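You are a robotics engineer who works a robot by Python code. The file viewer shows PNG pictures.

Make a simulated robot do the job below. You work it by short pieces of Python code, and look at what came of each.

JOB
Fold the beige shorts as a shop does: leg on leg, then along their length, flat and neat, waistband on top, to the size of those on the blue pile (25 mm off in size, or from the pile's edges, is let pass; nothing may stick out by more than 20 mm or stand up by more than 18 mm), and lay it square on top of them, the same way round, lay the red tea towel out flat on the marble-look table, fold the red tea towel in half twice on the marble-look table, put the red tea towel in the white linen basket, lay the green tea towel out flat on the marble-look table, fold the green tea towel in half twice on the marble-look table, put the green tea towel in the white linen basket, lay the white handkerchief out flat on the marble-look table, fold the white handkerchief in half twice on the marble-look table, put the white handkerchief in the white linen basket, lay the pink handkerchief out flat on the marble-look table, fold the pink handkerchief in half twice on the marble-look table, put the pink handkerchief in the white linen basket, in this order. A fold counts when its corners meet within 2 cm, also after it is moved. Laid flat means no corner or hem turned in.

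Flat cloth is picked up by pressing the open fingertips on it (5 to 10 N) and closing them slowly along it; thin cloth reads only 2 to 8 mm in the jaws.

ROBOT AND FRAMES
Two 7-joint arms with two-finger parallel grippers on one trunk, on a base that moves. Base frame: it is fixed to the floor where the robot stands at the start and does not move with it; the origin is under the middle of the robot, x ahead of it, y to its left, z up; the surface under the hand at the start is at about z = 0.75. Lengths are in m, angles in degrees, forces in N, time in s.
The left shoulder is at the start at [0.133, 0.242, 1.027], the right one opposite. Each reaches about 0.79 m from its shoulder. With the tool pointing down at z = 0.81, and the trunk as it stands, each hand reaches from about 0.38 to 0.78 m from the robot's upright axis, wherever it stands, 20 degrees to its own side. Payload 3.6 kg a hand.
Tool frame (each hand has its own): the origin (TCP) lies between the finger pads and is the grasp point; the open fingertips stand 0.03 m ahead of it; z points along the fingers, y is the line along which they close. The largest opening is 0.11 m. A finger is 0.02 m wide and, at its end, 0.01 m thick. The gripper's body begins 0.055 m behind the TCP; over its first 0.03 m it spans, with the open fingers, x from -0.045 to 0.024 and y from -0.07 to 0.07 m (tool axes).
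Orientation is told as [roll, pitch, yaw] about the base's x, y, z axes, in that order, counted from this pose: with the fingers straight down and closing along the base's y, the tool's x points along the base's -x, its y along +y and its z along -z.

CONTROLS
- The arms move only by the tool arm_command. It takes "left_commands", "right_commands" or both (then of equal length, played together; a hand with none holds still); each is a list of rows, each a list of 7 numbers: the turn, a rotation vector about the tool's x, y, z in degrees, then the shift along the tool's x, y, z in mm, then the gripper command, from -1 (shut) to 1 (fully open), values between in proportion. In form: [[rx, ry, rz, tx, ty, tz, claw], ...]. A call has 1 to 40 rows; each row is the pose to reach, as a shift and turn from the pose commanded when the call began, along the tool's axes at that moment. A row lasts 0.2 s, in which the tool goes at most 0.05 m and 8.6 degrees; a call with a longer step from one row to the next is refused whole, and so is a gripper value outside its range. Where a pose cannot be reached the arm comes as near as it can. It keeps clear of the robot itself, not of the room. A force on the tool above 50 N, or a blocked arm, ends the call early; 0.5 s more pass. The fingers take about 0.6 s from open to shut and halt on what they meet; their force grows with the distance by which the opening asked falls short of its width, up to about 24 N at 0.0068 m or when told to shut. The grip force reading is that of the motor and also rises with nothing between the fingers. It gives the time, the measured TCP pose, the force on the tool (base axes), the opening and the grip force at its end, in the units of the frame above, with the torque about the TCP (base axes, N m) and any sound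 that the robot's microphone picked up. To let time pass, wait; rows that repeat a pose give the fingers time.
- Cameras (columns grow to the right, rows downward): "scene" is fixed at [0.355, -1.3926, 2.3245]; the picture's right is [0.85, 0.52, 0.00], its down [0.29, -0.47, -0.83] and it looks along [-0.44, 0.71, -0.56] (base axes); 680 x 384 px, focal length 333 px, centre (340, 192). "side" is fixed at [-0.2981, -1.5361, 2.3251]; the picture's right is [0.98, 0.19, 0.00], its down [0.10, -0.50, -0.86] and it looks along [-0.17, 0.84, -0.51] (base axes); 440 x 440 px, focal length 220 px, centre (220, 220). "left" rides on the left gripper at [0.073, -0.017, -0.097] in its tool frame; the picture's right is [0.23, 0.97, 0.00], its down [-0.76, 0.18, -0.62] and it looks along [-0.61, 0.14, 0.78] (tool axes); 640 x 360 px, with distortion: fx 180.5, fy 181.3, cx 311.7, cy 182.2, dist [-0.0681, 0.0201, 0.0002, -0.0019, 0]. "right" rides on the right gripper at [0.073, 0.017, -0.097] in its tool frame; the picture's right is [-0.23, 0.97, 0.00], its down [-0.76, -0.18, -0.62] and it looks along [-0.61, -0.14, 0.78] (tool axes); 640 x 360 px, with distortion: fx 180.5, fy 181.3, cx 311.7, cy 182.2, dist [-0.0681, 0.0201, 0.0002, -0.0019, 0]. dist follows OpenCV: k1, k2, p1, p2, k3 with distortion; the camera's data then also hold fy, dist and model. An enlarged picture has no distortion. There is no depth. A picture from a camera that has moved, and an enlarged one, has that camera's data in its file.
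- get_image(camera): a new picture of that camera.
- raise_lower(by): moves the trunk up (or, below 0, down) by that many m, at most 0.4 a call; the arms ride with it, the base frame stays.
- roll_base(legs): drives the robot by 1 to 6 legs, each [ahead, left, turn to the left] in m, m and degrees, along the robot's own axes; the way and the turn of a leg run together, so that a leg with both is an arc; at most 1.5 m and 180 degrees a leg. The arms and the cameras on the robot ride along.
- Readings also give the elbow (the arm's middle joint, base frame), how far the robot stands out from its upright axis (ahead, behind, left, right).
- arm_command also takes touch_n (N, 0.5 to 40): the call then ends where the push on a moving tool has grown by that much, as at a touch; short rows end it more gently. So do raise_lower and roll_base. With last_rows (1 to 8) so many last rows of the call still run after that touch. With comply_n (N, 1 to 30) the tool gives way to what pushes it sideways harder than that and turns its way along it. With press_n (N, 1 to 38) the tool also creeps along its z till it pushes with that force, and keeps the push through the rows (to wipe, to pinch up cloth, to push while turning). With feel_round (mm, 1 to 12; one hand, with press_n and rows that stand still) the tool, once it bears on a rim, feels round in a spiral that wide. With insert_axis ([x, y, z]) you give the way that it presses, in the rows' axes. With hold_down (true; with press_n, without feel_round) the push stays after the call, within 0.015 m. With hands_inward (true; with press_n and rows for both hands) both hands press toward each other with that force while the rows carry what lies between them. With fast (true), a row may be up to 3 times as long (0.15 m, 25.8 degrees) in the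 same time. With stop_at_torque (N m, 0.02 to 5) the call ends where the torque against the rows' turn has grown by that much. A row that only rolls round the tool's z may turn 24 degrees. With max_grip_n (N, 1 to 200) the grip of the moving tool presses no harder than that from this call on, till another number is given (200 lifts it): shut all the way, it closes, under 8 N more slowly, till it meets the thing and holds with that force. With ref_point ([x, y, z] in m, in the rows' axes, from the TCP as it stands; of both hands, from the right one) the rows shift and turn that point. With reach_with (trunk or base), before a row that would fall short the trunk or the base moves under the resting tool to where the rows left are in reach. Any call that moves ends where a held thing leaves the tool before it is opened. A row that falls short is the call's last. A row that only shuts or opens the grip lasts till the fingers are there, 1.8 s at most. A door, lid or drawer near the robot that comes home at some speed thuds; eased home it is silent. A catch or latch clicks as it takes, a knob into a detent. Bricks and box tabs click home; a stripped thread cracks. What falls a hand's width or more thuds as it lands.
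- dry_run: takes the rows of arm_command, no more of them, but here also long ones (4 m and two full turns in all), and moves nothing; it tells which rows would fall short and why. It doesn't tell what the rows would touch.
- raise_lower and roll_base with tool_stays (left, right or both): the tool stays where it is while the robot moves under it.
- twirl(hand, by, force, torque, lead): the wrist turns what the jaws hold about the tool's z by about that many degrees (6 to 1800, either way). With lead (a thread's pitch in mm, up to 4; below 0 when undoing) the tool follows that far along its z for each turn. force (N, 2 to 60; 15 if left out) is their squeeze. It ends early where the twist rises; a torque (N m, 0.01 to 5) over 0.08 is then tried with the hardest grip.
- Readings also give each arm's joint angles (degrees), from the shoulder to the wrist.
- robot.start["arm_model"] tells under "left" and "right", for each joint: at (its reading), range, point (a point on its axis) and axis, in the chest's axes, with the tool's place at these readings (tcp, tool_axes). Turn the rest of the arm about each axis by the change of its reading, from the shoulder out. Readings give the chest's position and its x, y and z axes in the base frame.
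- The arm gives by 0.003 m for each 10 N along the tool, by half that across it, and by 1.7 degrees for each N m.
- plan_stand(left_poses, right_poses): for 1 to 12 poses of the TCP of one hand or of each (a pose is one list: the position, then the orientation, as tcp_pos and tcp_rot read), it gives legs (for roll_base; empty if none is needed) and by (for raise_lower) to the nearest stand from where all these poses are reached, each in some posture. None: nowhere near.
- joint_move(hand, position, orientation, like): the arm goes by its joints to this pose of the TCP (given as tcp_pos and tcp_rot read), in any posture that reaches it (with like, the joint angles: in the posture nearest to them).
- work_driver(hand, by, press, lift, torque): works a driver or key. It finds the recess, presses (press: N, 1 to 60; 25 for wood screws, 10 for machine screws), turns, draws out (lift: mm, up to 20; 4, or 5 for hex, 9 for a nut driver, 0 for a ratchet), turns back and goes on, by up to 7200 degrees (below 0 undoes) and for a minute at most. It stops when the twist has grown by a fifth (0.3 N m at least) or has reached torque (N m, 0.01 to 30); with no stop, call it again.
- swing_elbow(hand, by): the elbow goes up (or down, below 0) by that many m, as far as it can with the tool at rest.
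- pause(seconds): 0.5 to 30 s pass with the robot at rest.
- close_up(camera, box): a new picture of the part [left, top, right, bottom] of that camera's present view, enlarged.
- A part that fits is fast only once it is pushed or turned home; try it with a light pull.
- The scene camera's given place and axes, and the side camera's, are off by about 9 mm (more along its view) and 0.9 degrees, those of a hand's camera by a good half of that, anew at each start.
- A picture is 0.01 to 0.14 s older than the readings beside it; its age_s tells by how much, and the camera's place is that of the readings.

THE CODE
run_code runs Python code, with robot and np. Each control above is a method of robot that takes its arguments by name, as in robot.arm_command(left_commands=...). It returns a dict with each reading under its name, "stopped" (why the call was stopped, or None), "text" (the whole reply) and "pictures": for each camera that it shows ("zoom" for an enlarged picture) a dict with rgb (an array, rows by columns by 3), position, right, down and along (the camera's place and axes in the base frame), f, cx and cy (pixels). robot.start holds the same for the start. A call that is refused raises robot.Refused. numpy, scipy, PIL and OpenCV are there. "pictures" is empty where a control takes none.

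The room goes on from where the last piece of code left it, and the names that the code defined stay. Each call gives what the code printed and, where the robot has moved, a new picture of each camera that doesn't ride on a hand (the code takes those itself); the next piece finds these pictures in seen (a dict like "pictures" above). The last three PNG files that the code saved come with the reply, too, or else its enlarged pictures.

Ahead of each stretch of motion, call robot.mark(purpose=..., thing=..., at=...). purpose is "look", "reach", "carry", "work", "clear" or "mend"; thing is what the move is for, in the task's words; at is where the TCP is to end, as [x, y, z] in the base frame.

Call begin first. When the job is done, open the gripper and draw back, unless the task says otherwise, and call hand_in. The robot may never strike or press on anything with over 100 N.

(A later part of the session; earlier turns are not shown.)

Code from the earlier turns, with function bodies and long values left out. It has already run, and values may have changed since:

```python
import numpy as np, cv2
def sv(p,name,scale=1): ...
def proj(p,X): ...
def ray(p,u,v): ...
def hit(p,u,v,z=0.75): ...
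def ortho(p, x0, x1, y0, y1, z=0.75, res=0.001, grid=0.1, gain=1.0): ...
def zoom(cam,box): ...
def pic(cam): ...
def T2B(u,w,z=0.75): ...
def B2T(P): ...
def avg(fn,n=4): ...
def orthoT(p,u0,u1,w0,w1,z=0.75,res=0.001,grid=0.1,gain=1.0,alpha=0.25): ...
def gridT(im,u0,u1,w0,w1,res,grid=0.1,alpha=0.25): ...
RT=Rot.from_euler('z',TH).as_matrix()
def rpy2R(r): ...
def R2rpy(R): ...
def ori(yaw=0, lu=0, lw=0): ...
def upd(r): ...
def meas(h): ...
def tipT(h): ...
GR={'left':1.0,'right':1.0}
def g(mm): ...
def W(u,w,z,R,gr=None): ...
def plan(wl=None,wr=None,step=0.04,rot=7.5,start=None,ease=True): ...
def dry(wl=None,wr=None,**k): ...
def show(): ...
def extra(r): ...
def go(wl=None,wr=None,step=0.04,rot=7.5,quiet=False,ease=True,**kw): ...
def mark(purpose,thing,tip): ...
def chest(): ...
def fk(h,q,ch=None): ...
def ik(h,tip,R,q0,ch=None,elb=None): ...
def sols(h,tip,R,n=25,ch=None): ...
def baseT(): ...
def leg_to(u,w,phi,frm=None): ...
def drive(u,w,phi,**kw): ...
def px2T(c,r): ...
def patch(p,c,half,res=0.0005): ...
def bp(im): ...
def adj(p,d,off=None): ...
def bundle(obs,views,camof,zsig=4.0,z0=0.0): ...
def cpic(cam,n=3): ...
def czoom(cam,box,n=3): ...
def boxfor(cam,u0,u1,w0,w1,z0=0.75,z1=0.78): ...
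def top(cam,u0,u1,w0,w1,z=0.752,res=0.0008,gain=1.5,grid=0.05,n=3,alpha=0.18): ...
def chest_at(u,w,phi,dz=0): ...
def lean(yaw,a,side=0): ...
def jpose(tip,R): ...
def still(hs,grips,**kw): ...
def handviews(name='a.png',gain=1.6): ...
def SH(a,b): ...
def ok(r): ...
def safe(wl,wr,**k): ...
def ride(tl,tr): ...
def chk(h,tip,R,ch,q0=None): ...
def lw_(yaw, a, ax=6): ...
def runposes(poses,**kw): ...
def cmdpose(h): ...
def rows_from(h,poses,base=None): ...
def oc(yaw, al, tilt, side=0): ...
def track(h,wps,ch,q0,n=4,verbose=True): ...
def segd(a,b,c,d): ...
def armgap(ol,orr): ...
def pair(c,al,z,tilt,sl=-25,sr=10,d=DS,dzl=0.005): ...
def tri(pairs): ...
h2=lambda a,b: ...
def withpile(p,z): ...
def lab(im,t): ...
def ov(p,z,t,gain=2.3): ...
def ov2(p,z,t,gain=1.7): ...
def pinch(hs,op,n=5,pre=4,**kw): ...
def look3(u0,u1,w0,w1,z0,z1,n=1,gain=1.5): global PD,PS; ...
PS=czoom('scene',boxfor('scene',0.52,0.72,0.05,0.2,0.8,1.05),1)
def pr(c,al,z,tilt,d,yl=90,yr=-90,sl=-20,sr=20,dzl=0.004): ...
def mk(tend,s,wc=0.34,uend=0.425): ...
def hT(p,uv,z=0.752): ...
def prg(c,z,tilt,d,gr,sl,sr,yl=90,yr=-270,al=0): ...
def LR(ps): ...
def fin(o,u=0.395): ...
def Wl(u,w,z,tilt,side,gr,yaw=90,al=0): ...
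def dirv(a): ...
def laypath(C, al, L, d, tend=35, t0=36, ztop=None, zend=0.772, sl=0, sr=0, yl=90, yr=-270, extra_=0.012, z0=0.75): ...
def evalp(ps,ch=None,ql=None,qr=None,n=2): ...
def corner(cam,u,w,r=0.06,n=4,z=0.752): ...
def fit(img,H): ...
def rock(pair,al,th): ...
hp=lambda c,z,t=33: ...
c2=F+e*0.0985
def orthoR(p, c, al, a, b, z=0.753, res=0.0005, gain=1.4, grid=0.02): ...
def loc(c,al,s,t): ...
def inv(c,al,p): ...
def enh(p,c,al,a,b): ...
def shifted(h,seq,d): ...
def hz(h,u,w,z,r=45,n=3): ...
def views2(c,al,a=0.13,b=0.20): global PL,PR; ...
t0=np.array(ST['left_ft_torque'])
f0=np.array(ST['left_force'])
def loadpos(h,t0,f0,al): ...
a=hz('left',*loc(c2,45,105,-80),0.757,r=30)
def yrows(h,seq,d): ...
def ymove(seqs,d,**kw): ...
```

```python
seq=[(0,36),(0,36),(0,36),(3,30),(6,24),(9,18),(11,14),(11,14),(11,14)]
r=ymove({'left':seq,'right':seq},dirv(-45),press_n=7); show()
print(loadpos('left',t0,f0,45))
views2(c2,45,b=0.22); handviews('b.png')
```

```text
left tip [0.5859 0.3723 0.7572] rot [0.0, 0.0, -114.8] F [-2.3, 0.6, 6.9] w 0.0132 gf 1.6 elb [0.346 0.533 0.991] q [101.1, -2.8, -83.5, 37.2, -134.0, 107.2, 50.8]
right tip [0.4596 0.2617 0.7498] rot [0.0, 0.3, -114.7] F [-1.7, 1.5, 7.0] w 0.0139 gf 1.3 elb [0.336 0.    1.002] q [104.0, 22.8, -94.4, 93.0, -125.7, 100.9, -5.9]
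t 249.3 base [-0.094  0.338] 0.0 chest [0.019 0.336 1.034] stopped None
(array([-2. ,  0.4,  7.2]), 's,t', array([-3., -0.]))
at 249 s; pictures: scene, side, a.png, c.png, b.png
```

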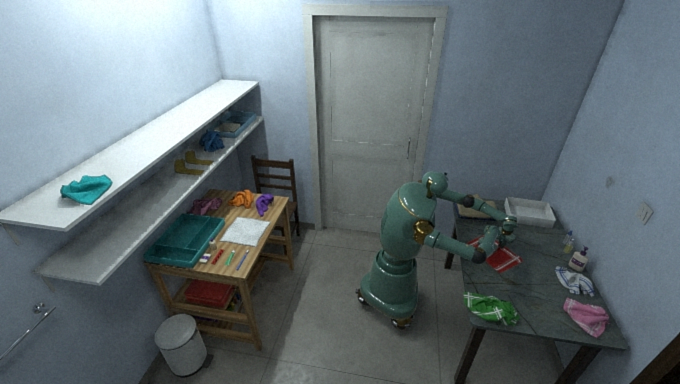

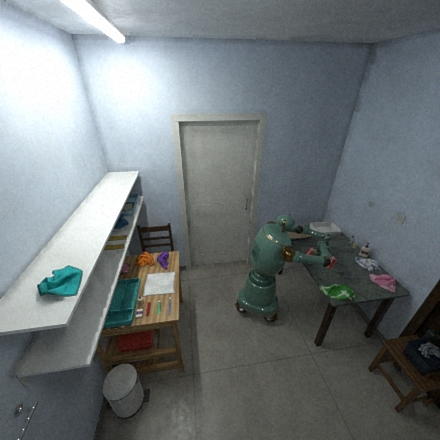

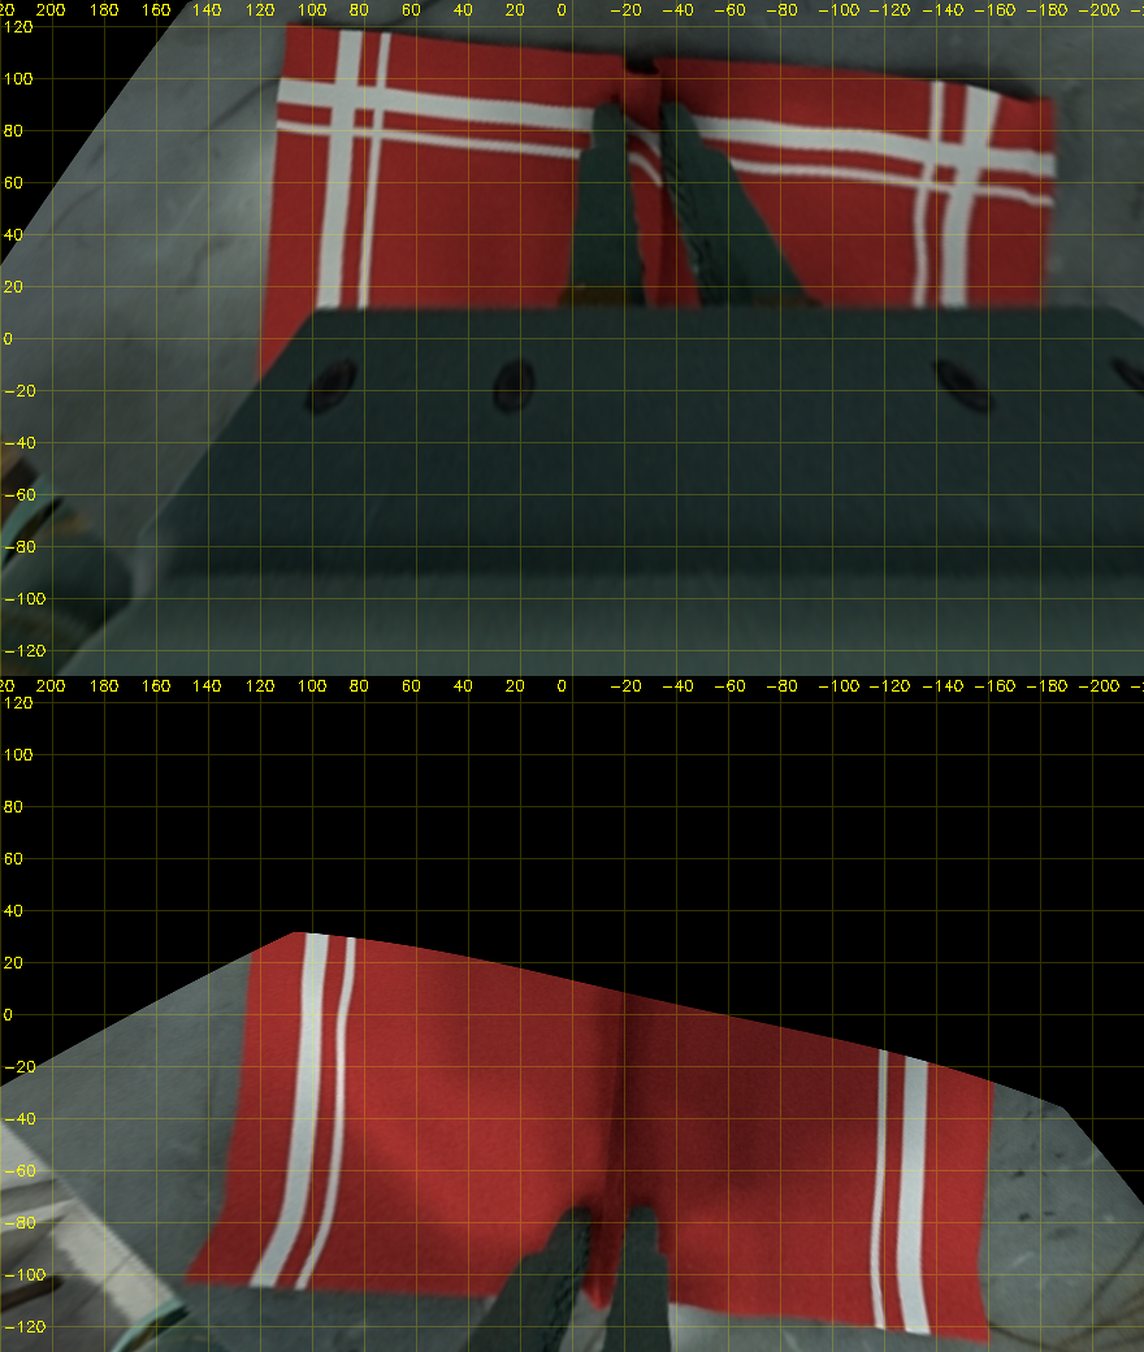

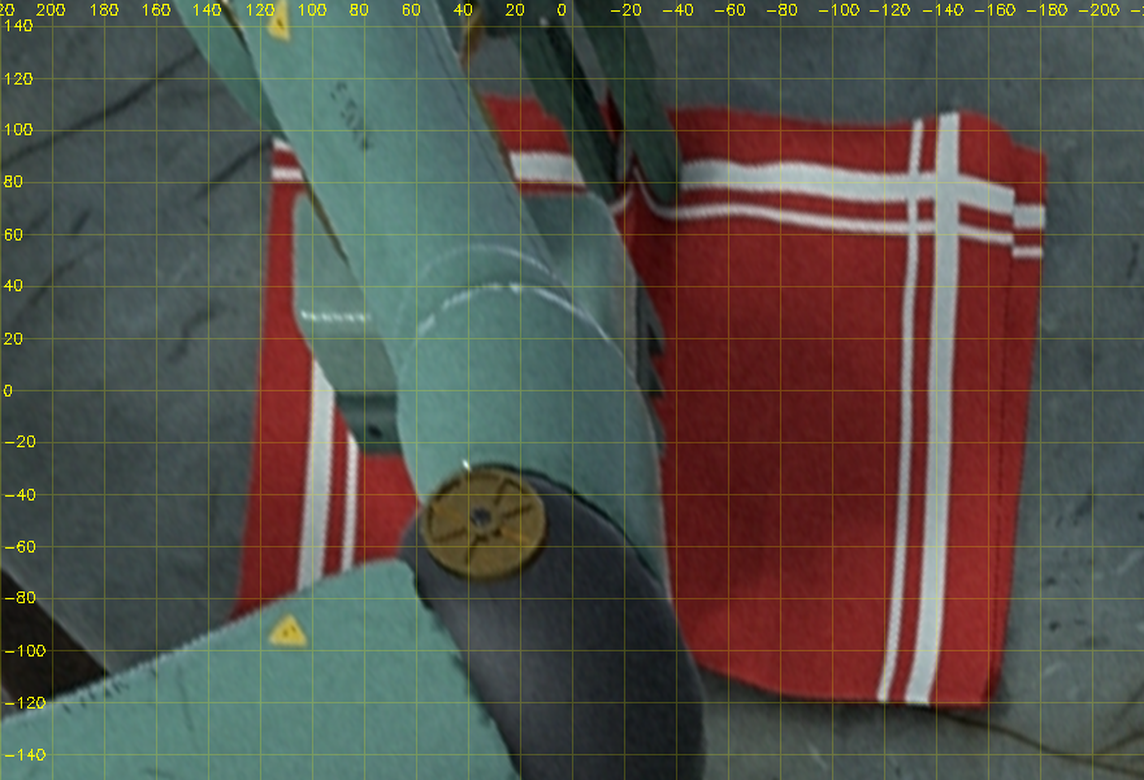

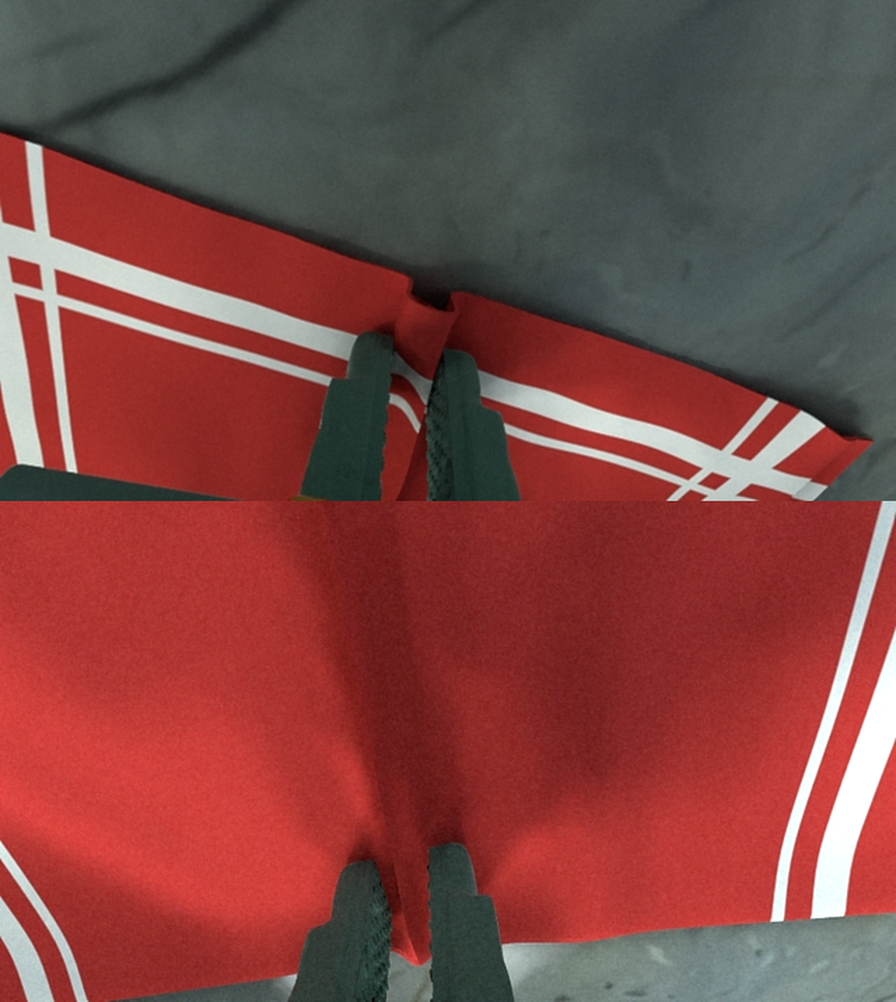

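```python
seq=[(3,20),(6.5,27),(10,34),(13.5,41),(13.5,41),(13.5,41)]
seqr=[(3,20),(6.5,27),(10,34),(11.5,37),(11.5,37),(11.5,37)]
r=ymove({'left':seq,'right':seqr},dirv(-45),press_n=7); show()
print(loadpos('left',t0,f0,45))
views2(c2,45,b=0.22)
```

```text
left tip [0.5962 0.3627 0.7562] rot [0.2, 0.0, -114.7] F [-2.1, 1.0, 6.7] w 0.0399 gf 0.0 elb [0.338 0.493 0.996] q [101.9, -10.4, -83.2, 22.3, -133.0, 105.2, 44.6]
right tip [0.4676 0.253  0.7499] rot [-0.1, 0.3, -114.7] F [-1.5, 1.1, 6.8] w 0.0363 gf 0.0 elb [ 0.335 -0.004  1.003] q [104.2, 23.6, -94.6, 91.6, -125.1, 100.5, -8.0]
t 250.7 base [-0.094  0.338] 0.0 chest [0.019 0.336 1.034] stopped None
(array([-1.8,  0.8,  7. ]), 's,t', array([  8., -18.]))
at 251 s; pictures: scene, side, a.png, c.png
```

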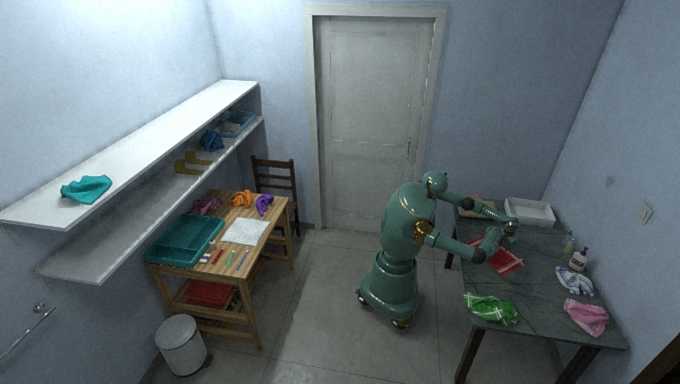

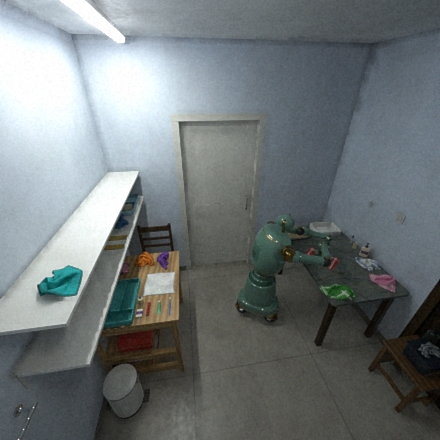

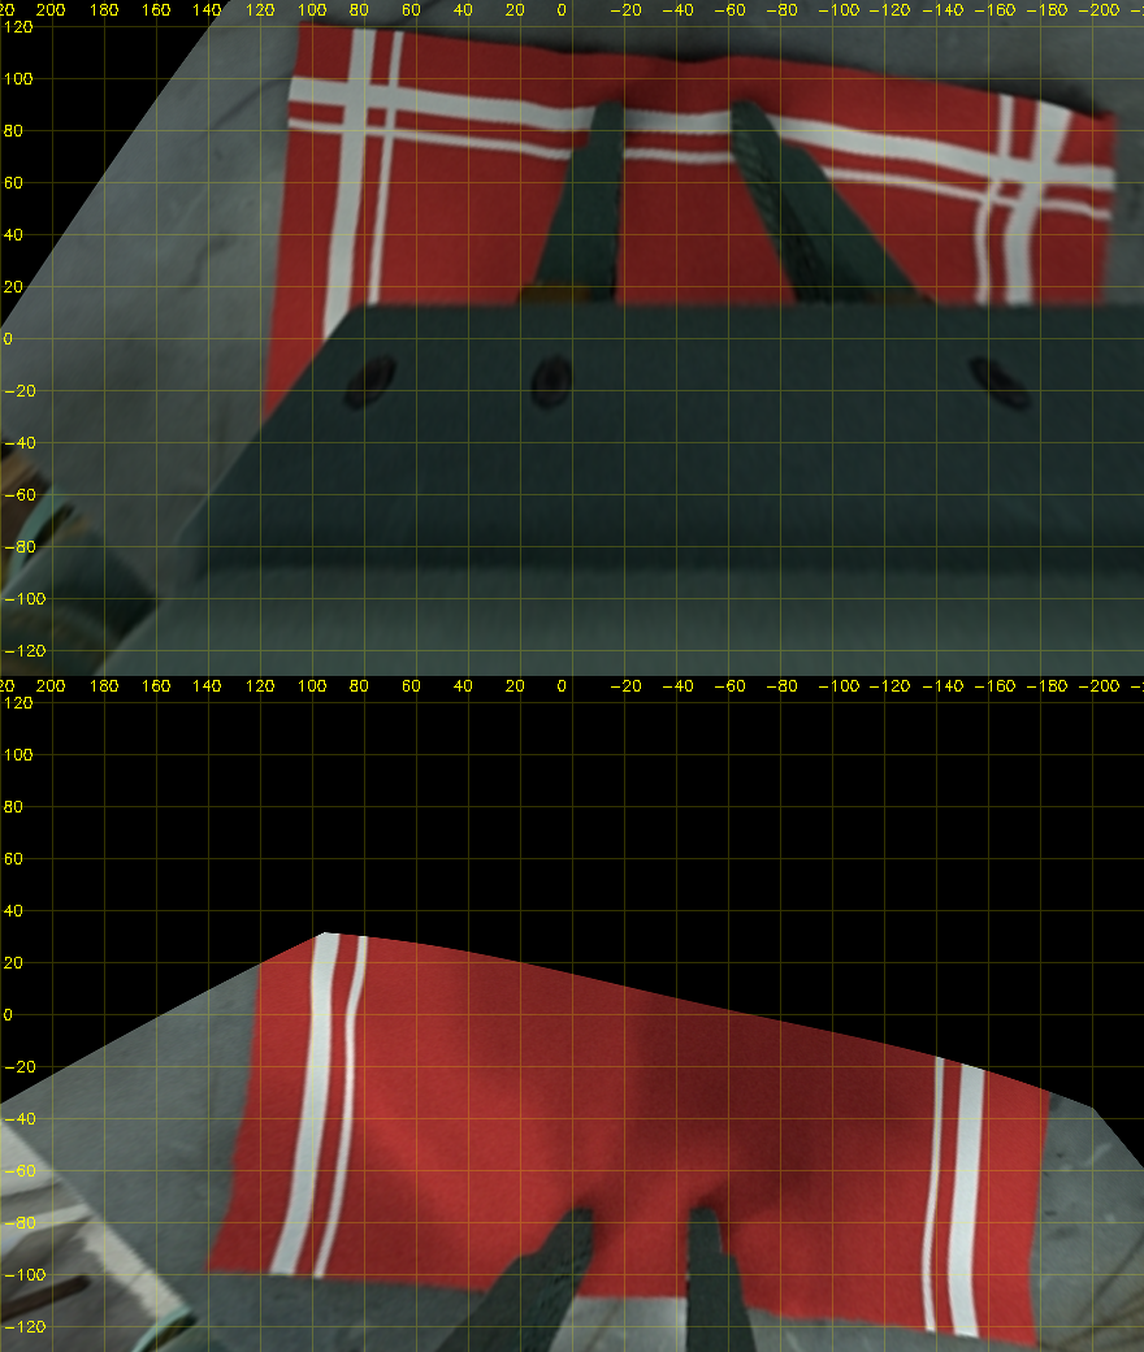

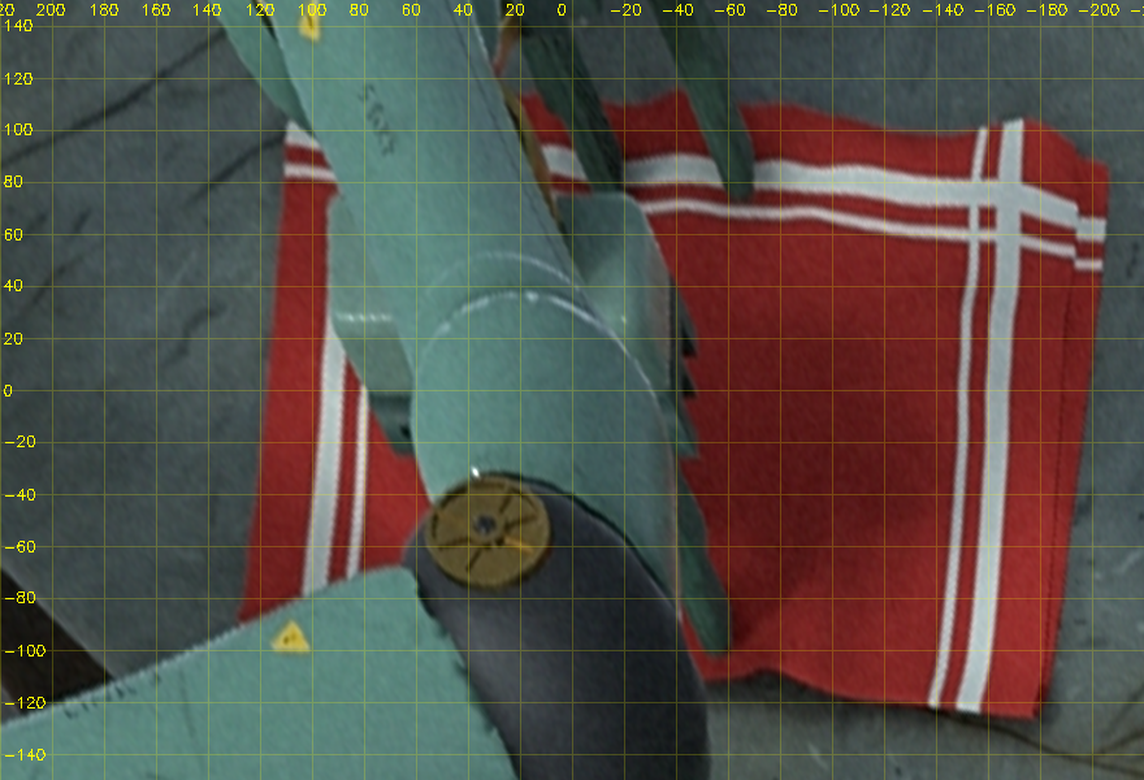

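```python
ymove({'left':[(y,41) for y in(5,13,21,29,35)],'right':[(y,37) for y in(5,13,21,29,35)]},dirv(135),press_n=6)
pl=inv(c2,45,tipT('left')); prr=inv(c2,45,tipT('right')); print(pl,prr)
a2=-51
PLn=loc(c2,45,pl[0]-1,pl[1]-7.4); PRn=loc(c2,45,prr[0],prr[1]+0.5)
r=go([Wl(*tipT('left')[:2],0.767,0.3,0,g(41),yaw=270,al=-46),Wl(*PLn,0.767,0.3,0,g(38),yaw=270,al=a2),Wl(*PLn,0.7585,0.3,0,g(38),yaw=270,al=a2)],
     [Wl(*tipT('right')[:2],0.762,0,0,g(37),yaw=-90,al=-46),Wl(*PRn,0.762,0,0,g(38),yaw=-90,al=a2),Wl(*PRn,0.753,0,0,g(38),yaw=-90,al=a2)],step=0.01)
c3=(PLn+PRn)/2; views2(c3,39)
```

```text
[84.2 -7.5] [-84.5   4.9]
  >> left joints allow a turn about the tool's z of: [220.0, -130.0] | right joints allow a turn about the tool's z of: [190.0, -180.0]
left tip [0.5763 0.3815 0.7575] rot [0.0, 0.0, -120.8] F [-0.3, 0.4, 0.6] w 0.0375 gf 0.0 elb [0.349 0.561 0.99 ] q [101.1, 2.3, -84.7, 46.9, -133.1, 107.4, 49.2]
right tip [0.4434 0.2771 0.7519] rot [-0.2, -0.1, -121.3] F [-0.1, 0.0, -0.3] w 0.0372 gf 0.0 elb [0.338 0.009 1.   ] q [103.6, 21.3, -93.6, 95.4, -126.8, 102.6, 3.8]
t 253.4 base [-0.094  0.338] 0.0 chest [0.02  0.336 1.034] stopped None
at 253 s; pictures: scene, side, a.png, c.png
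```

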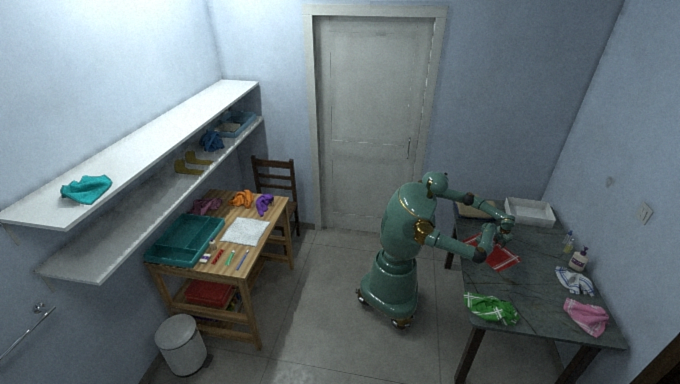

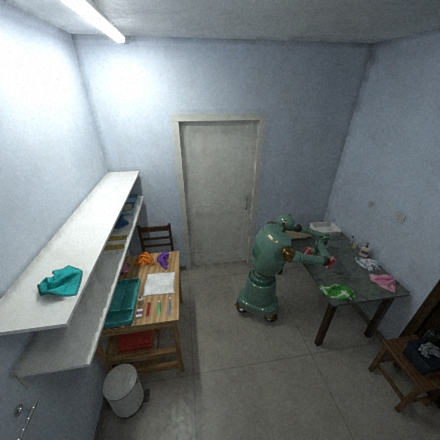

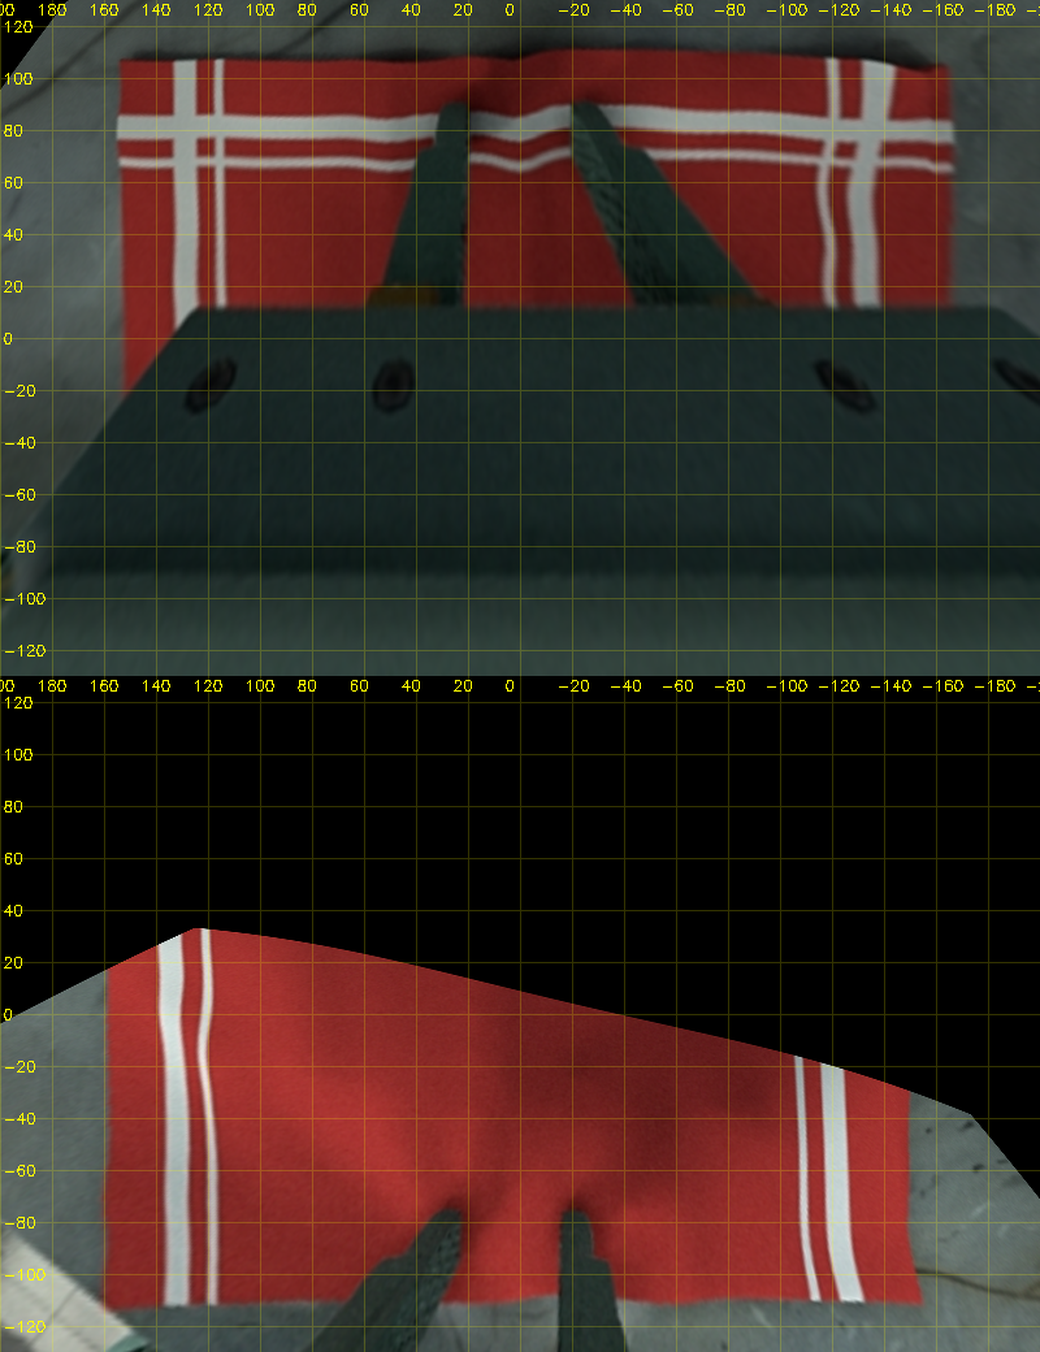

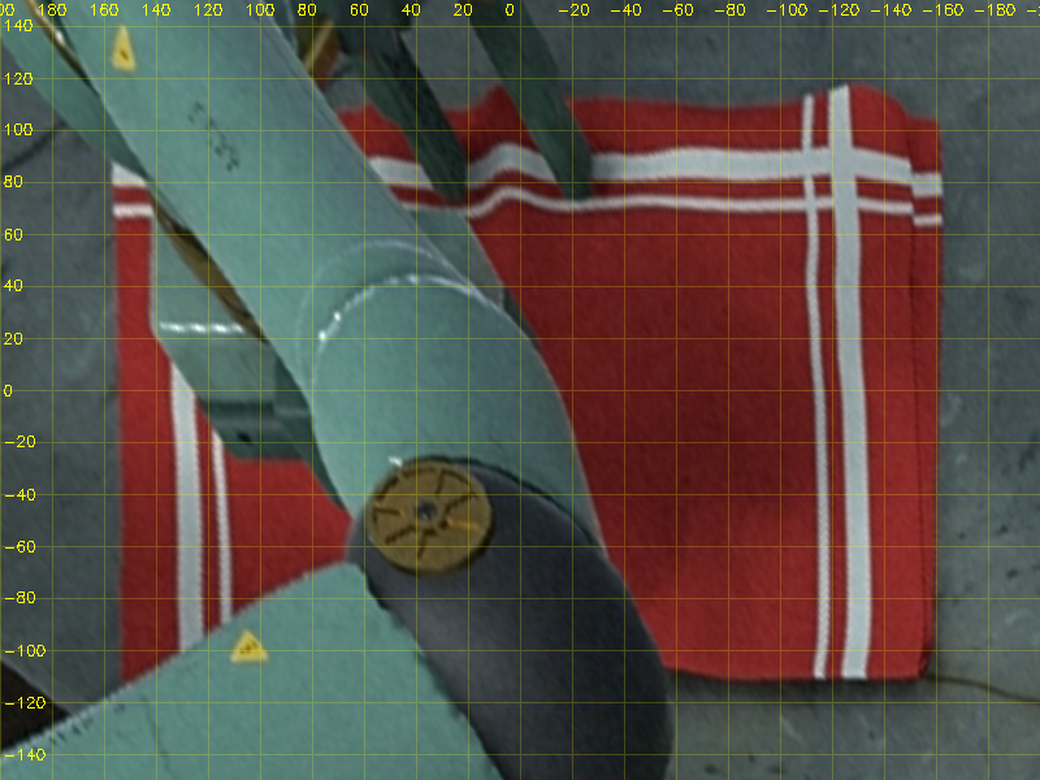

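```python
a3=39
PL2=loc(PLn,a3,0,-5); PR2=loc(PRn,a3,0,-3)
r=go([Wl(*PLn,0.765,0.3,0,g(38),yaw=270,al=a2),Wl(*PL2,0.765,0.3,0,g(38),yaw=270,al=a2),Wl(*PL2,0.758,0.3,0,g(38),yaw=270,al=a2)],
     [Wl(*PRn,0.760,0,0,g(38),yaw=-90,al=a2),Wl(*PR2,0.760,0,0,g(38),yaw=-90,al=a2),Wl(*PR2,0.752,0,0,g(38),yaw=-90,al=a2)],step=0.008,quiet=True)
seq=[(0,38),(0,38),(0,38),(3,32),(6,26),(9,20),(12,14),(16,-1),(16,-1),(16,-1)]
r=ymove({'left':seq,'right':seq},dirv(a2),press_n=7); show()
views2(c3,39); handviews('b.png')
```

```text
>> left joints allow a turn about the tool's z of: [220.0, -130.0] | right joints allow a turn about the tool's z of: [190.0, -180.0]
left tip [0.5892 0.3645 0.7565] rot [0.2, -0.3, -121.1] F [-1.9, 0.0, 7.3] w 0.0038 gf 24.1 elb [0.344 0.518 0.994] q [101.7, -5.8, -84.7, 31.7, -131.6, 105.7, 42.8]
right tip [0.4562 0.2633 0.7499] rot [0.2, -0.1, -120.6] F [-0.8, 2.3, 6.7] w 0.0046 gf 3.1 elb [0.337 0.002 1.001] q [103.9, 22.5, -94.3, 93.3, -126.3, 101.7, 0.3]
t 257.0 base [-0.094  0.338] 0.0 chest [0.019 0.336 1.034] stopped None
at 257 s; pictures: scene, side, a.png, c.png, b.png
```

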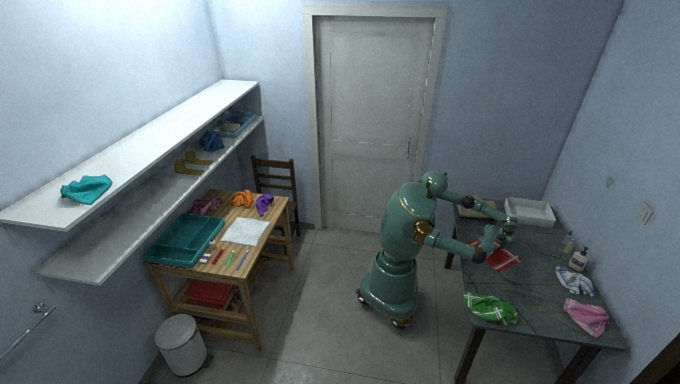

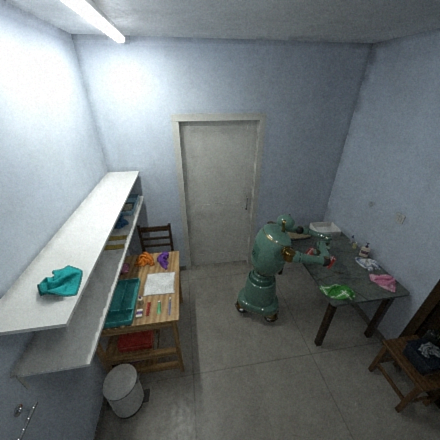

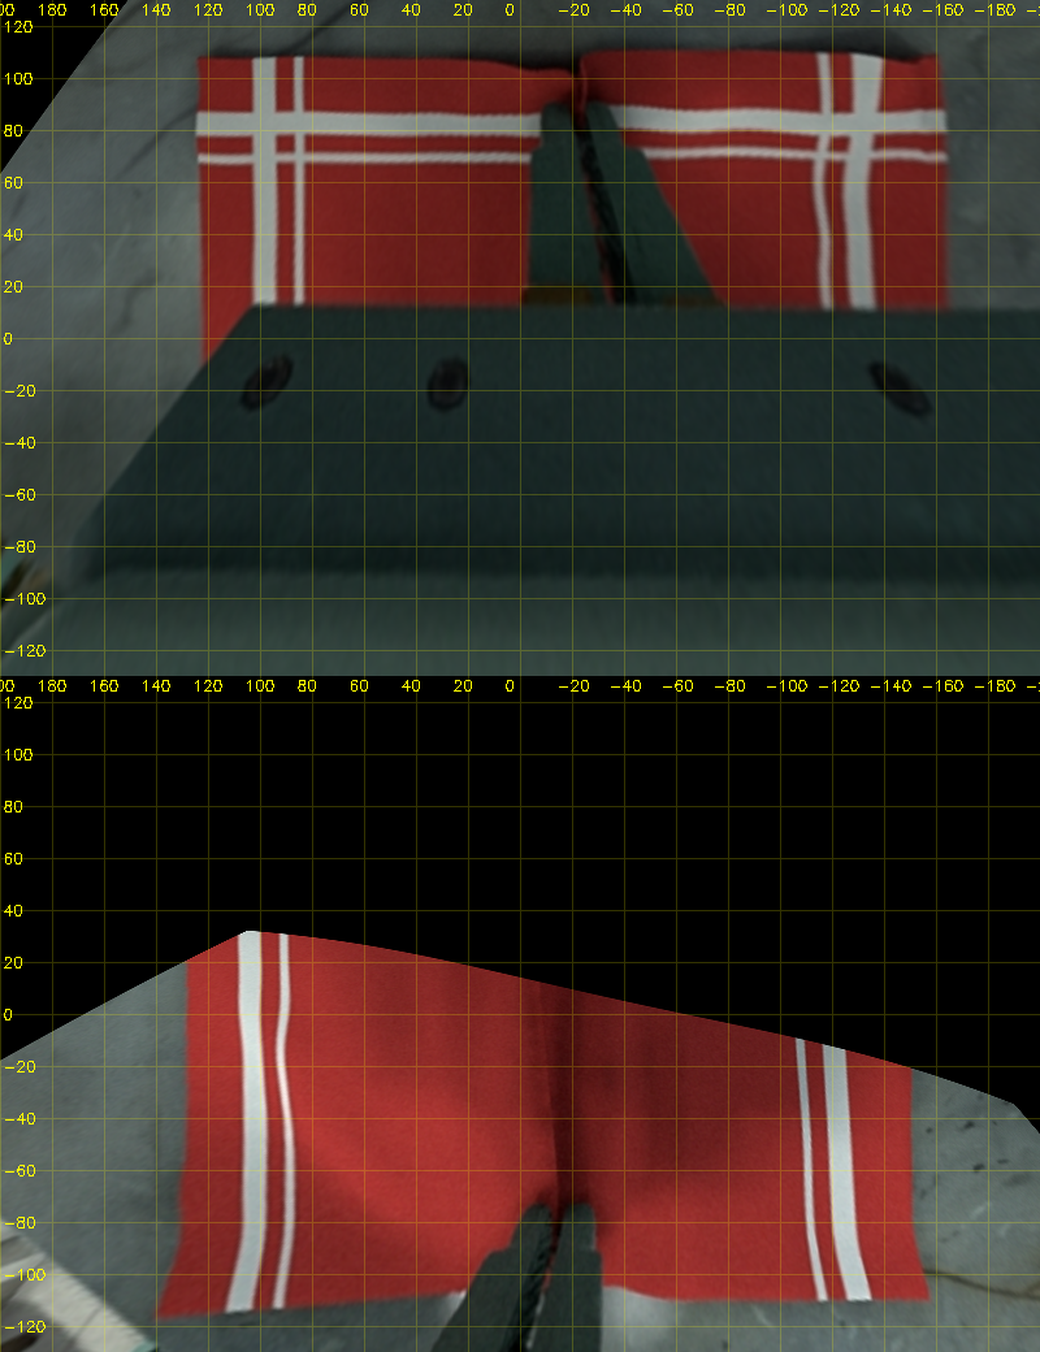

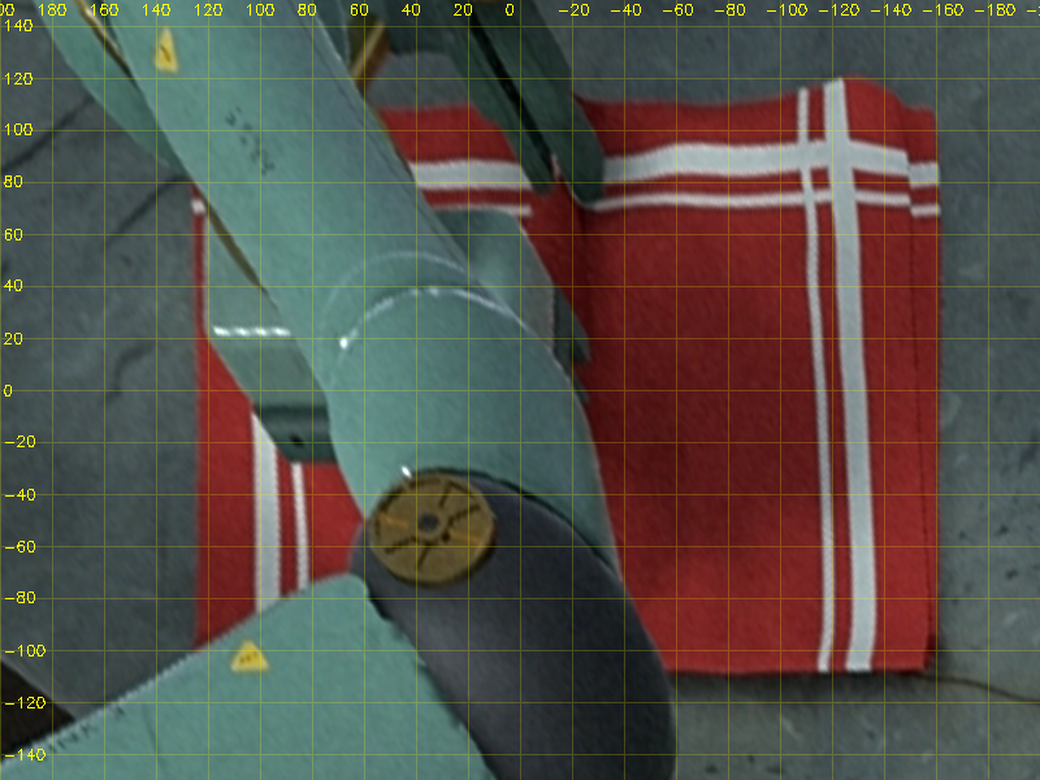

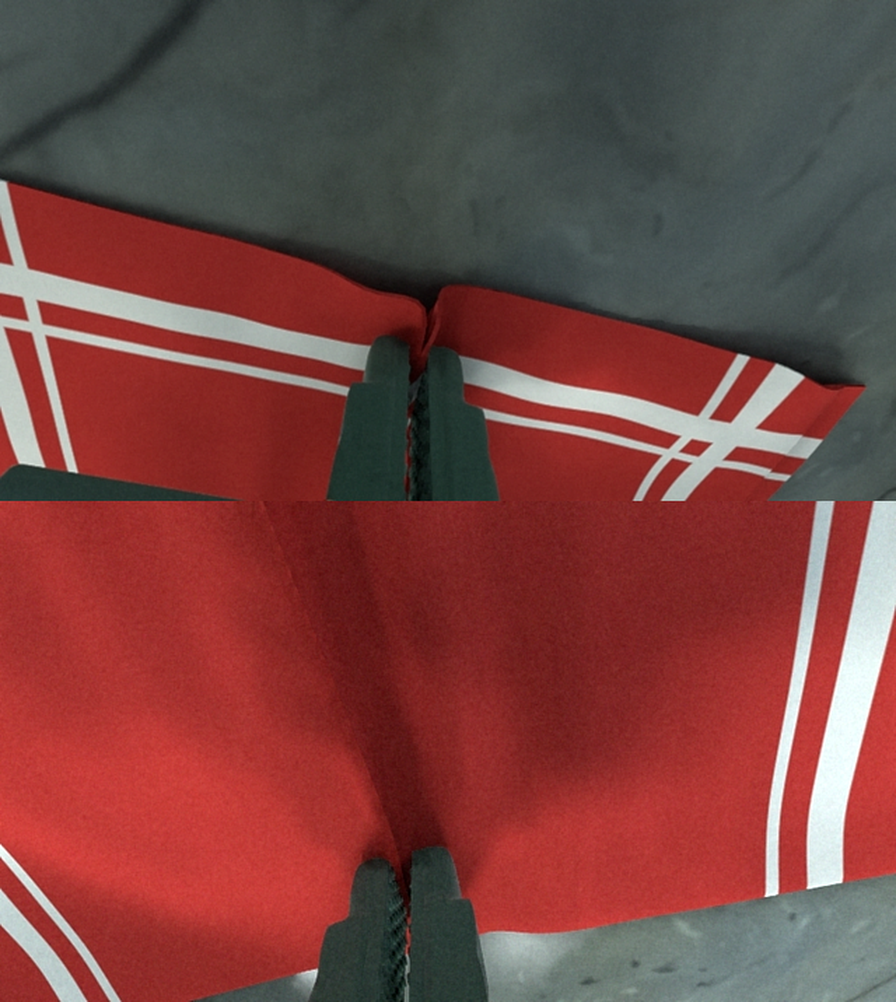

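```python
cc=(tipT('left')[:2]+tipT('right')[:2])/2; dd=tipT('left')[:2]-tipT('right')[:2]; d2=float(np.linalg.norm(dd)); a2=np.degrees(np.arctan2(dd[1],dd[0]))-90; print(cc,d2,a2)
e2=dirv(a2); k2=dict(al=a2,yl=270,yr=-90); d2+=0.001
C2=cc+e2*0.075
up2=[prg(cc,0.79,3,d2,-1,0,0,**k2),prg(cc+e2*0.004,0.86,12,d2,-1,0,0,**k2),prg(cc+e2*0.02,0.905,22,d2,-1,0,0,**k2),prg(C2,0.915,30,d2,-1,0,0,**k2)]
l2=[prg(C2-e2*0.018,0.897,30,d2,-1,0,0,**k2),prg(C2-e2*0.05,0.876,32,d2,-1,0,0,**k2),prg(C2-e2*0.10,0.83,35,d2,-1,0,0,**k2),prg(C2-e2*0.145,0.787,38,d2,-1,0,0,**k2),prg(C2-e2*0.163,0.771,40,d2,-1,0,0,**k2)]
r=dry(*LR(up2+l2),step=0.028)
if ok(r):
    mark('work','red tea towel: second fold',(*C2,0.915))
    go(*LR(up2),step=0.03)
    look3(0.42,0.72,0.12,0.42,0.75,0.92)
    sv(np.clip(np.vstack([cpic('left',1)['rgb'],cpic('right',1)['rgb']])*1.4,0,255),'c.png',1.5)
```

```text
[0.52272214 0.31390586] 0.16704857636399373 -52.74022653029627
dry 17 rows: every row is in reach
  >> left joints allow a turn about the tool's z of: [230.0, -130.0] | right joints allow a turn about the tool's z of: [190.0, -170.0]
left tip [0.6357 0.3039 0.9179] rot [29.8, 0.1, -123.0] F [-0.1, 0.2, -0.5] w 0.0036 gf 23.5 elb [0.352 0.568 1.036] q [108.0, 3.0, -68.0, 50.2, -128.1, 91.7, 54.7]
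right tip [0.5017 0.2019 0.9132] rot [29.9, -0.3, -122.9] F [0.5, 0.9, -0.6] w 0.0022 gf 24.1 elb [0.321 0.028 1.147] q [133.2, 17.4, -107.5, 94.9, -131.9, 119.5, -5.3]
t 259.4 base [-0.094  0.338] 0.0 chest [0.02  0.336 1.033] stopped None
at 262 s; pictures: scene, side, a.png, b.png, c.png
```

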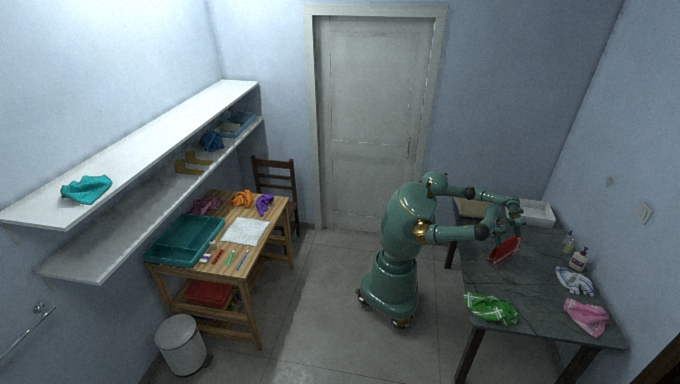

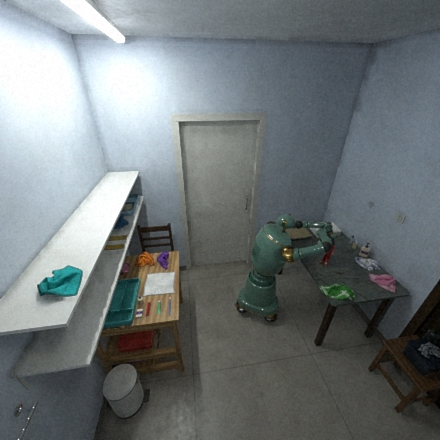

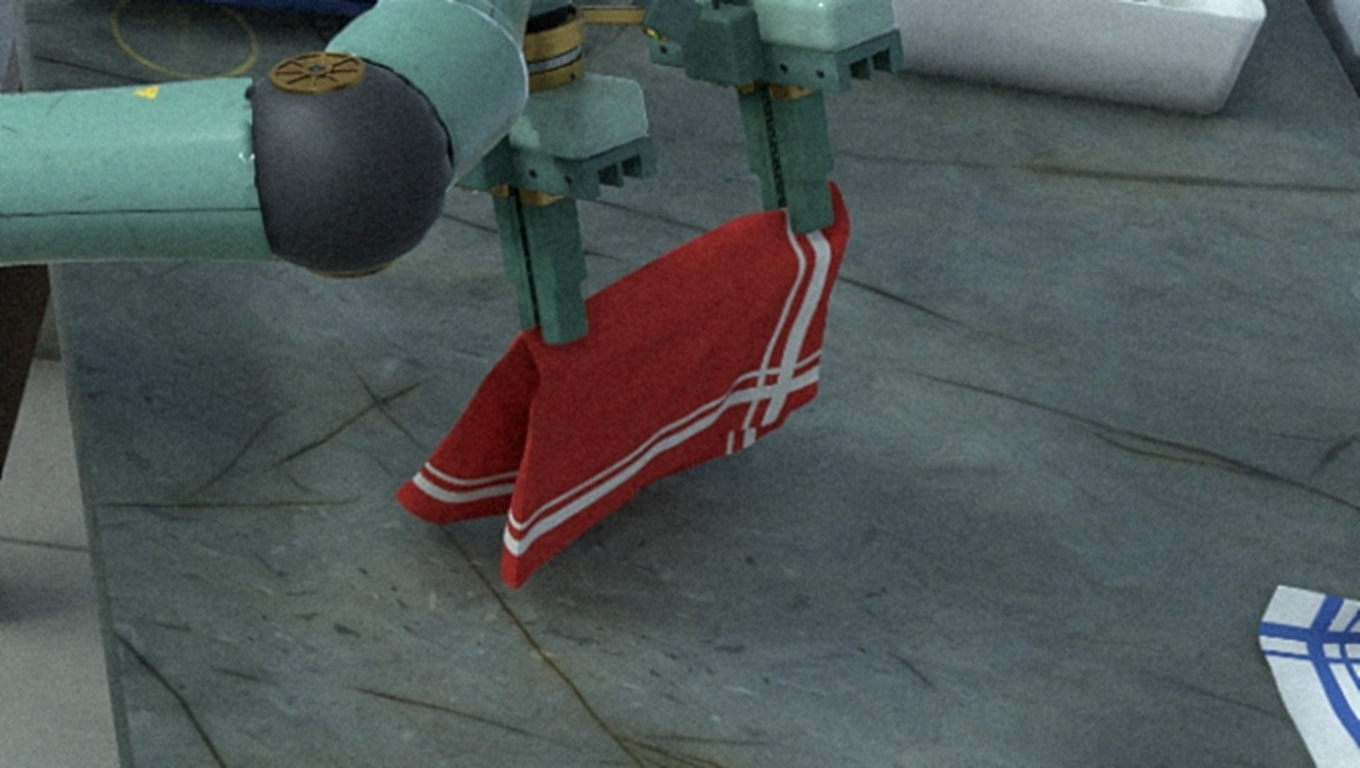

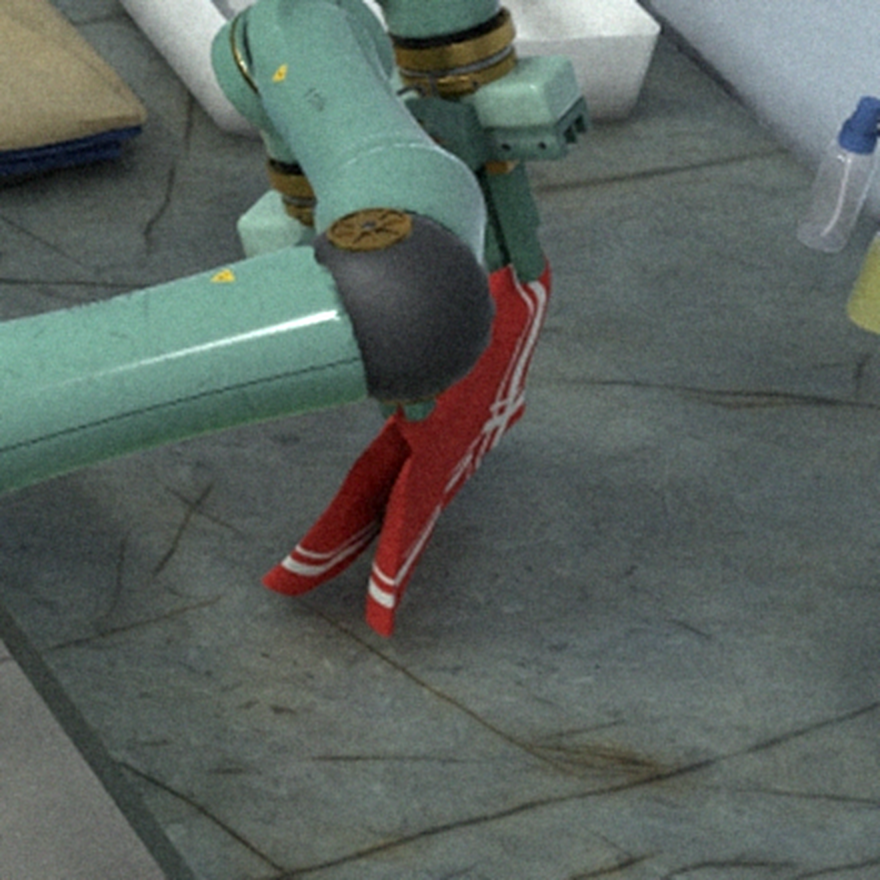

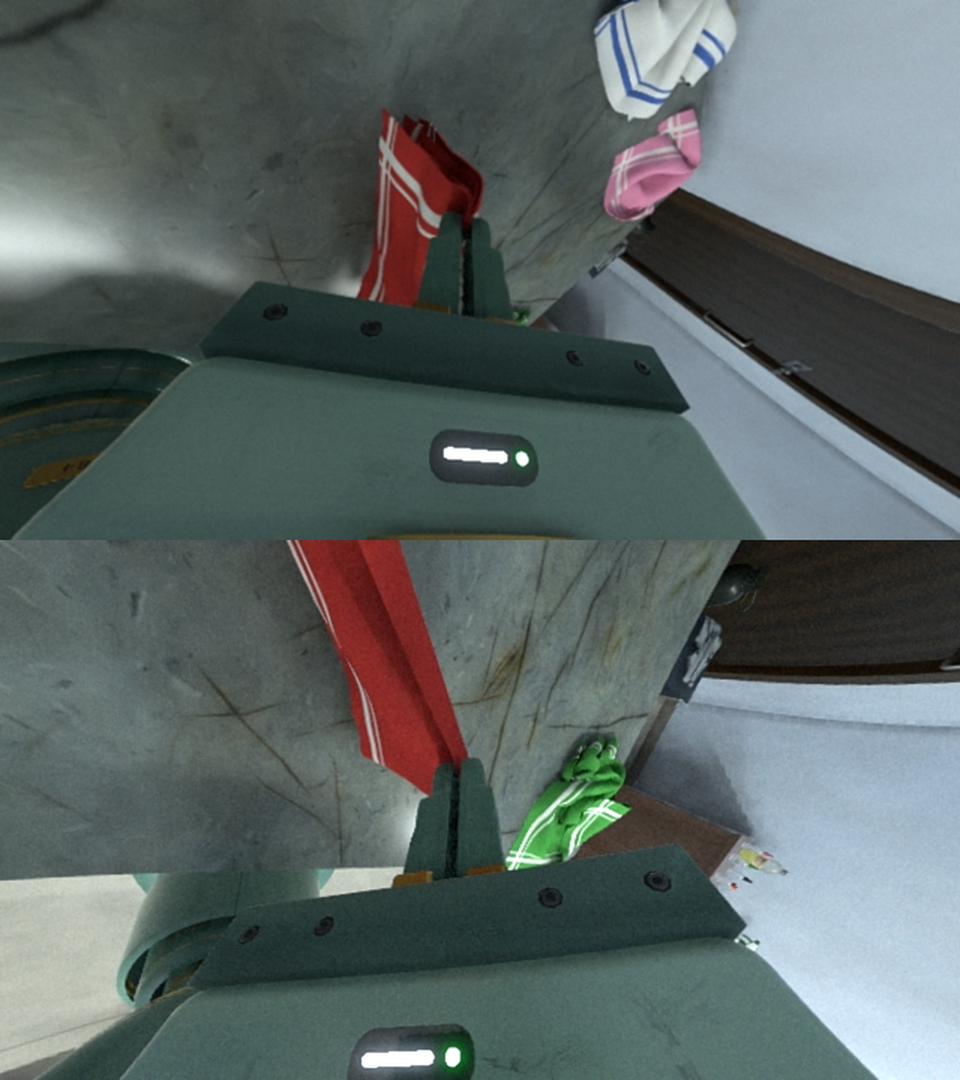

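```python
look3(0.42,0.72,0.12,0.42,0.75,0.92)
PR=cpic('right',1); PL=cpic('left',1); sv(np.clip(np.vstack([PL['rgb'],PR['rgb']])*1.4,0,255),'c.png',2)
for nm,a,b in(('splayed tip',(397,497),(262,582)),('splayed low',(437,523),(291,597)),('other tip',(515,588),(386,636))):
    X,res=tri([(PS,h2(*a)),(PD,h2(*b))]); print(nm,X,res,inv(tipT('right')[:2],a2,X))
```

```text
splayed tip [0.4654 0.2296 0.7606] [0.4 0.4] [-44.  -12.2]
splayed low [0.4895 0.2322 0.7436] [0.3 0.3] [-31.5   8.6]
other tip [0.516  0.1802 0.7564] [0.6 0.6] [26.  -1.8]
at 262 s; pictures: a.png, b.png, c.png
```

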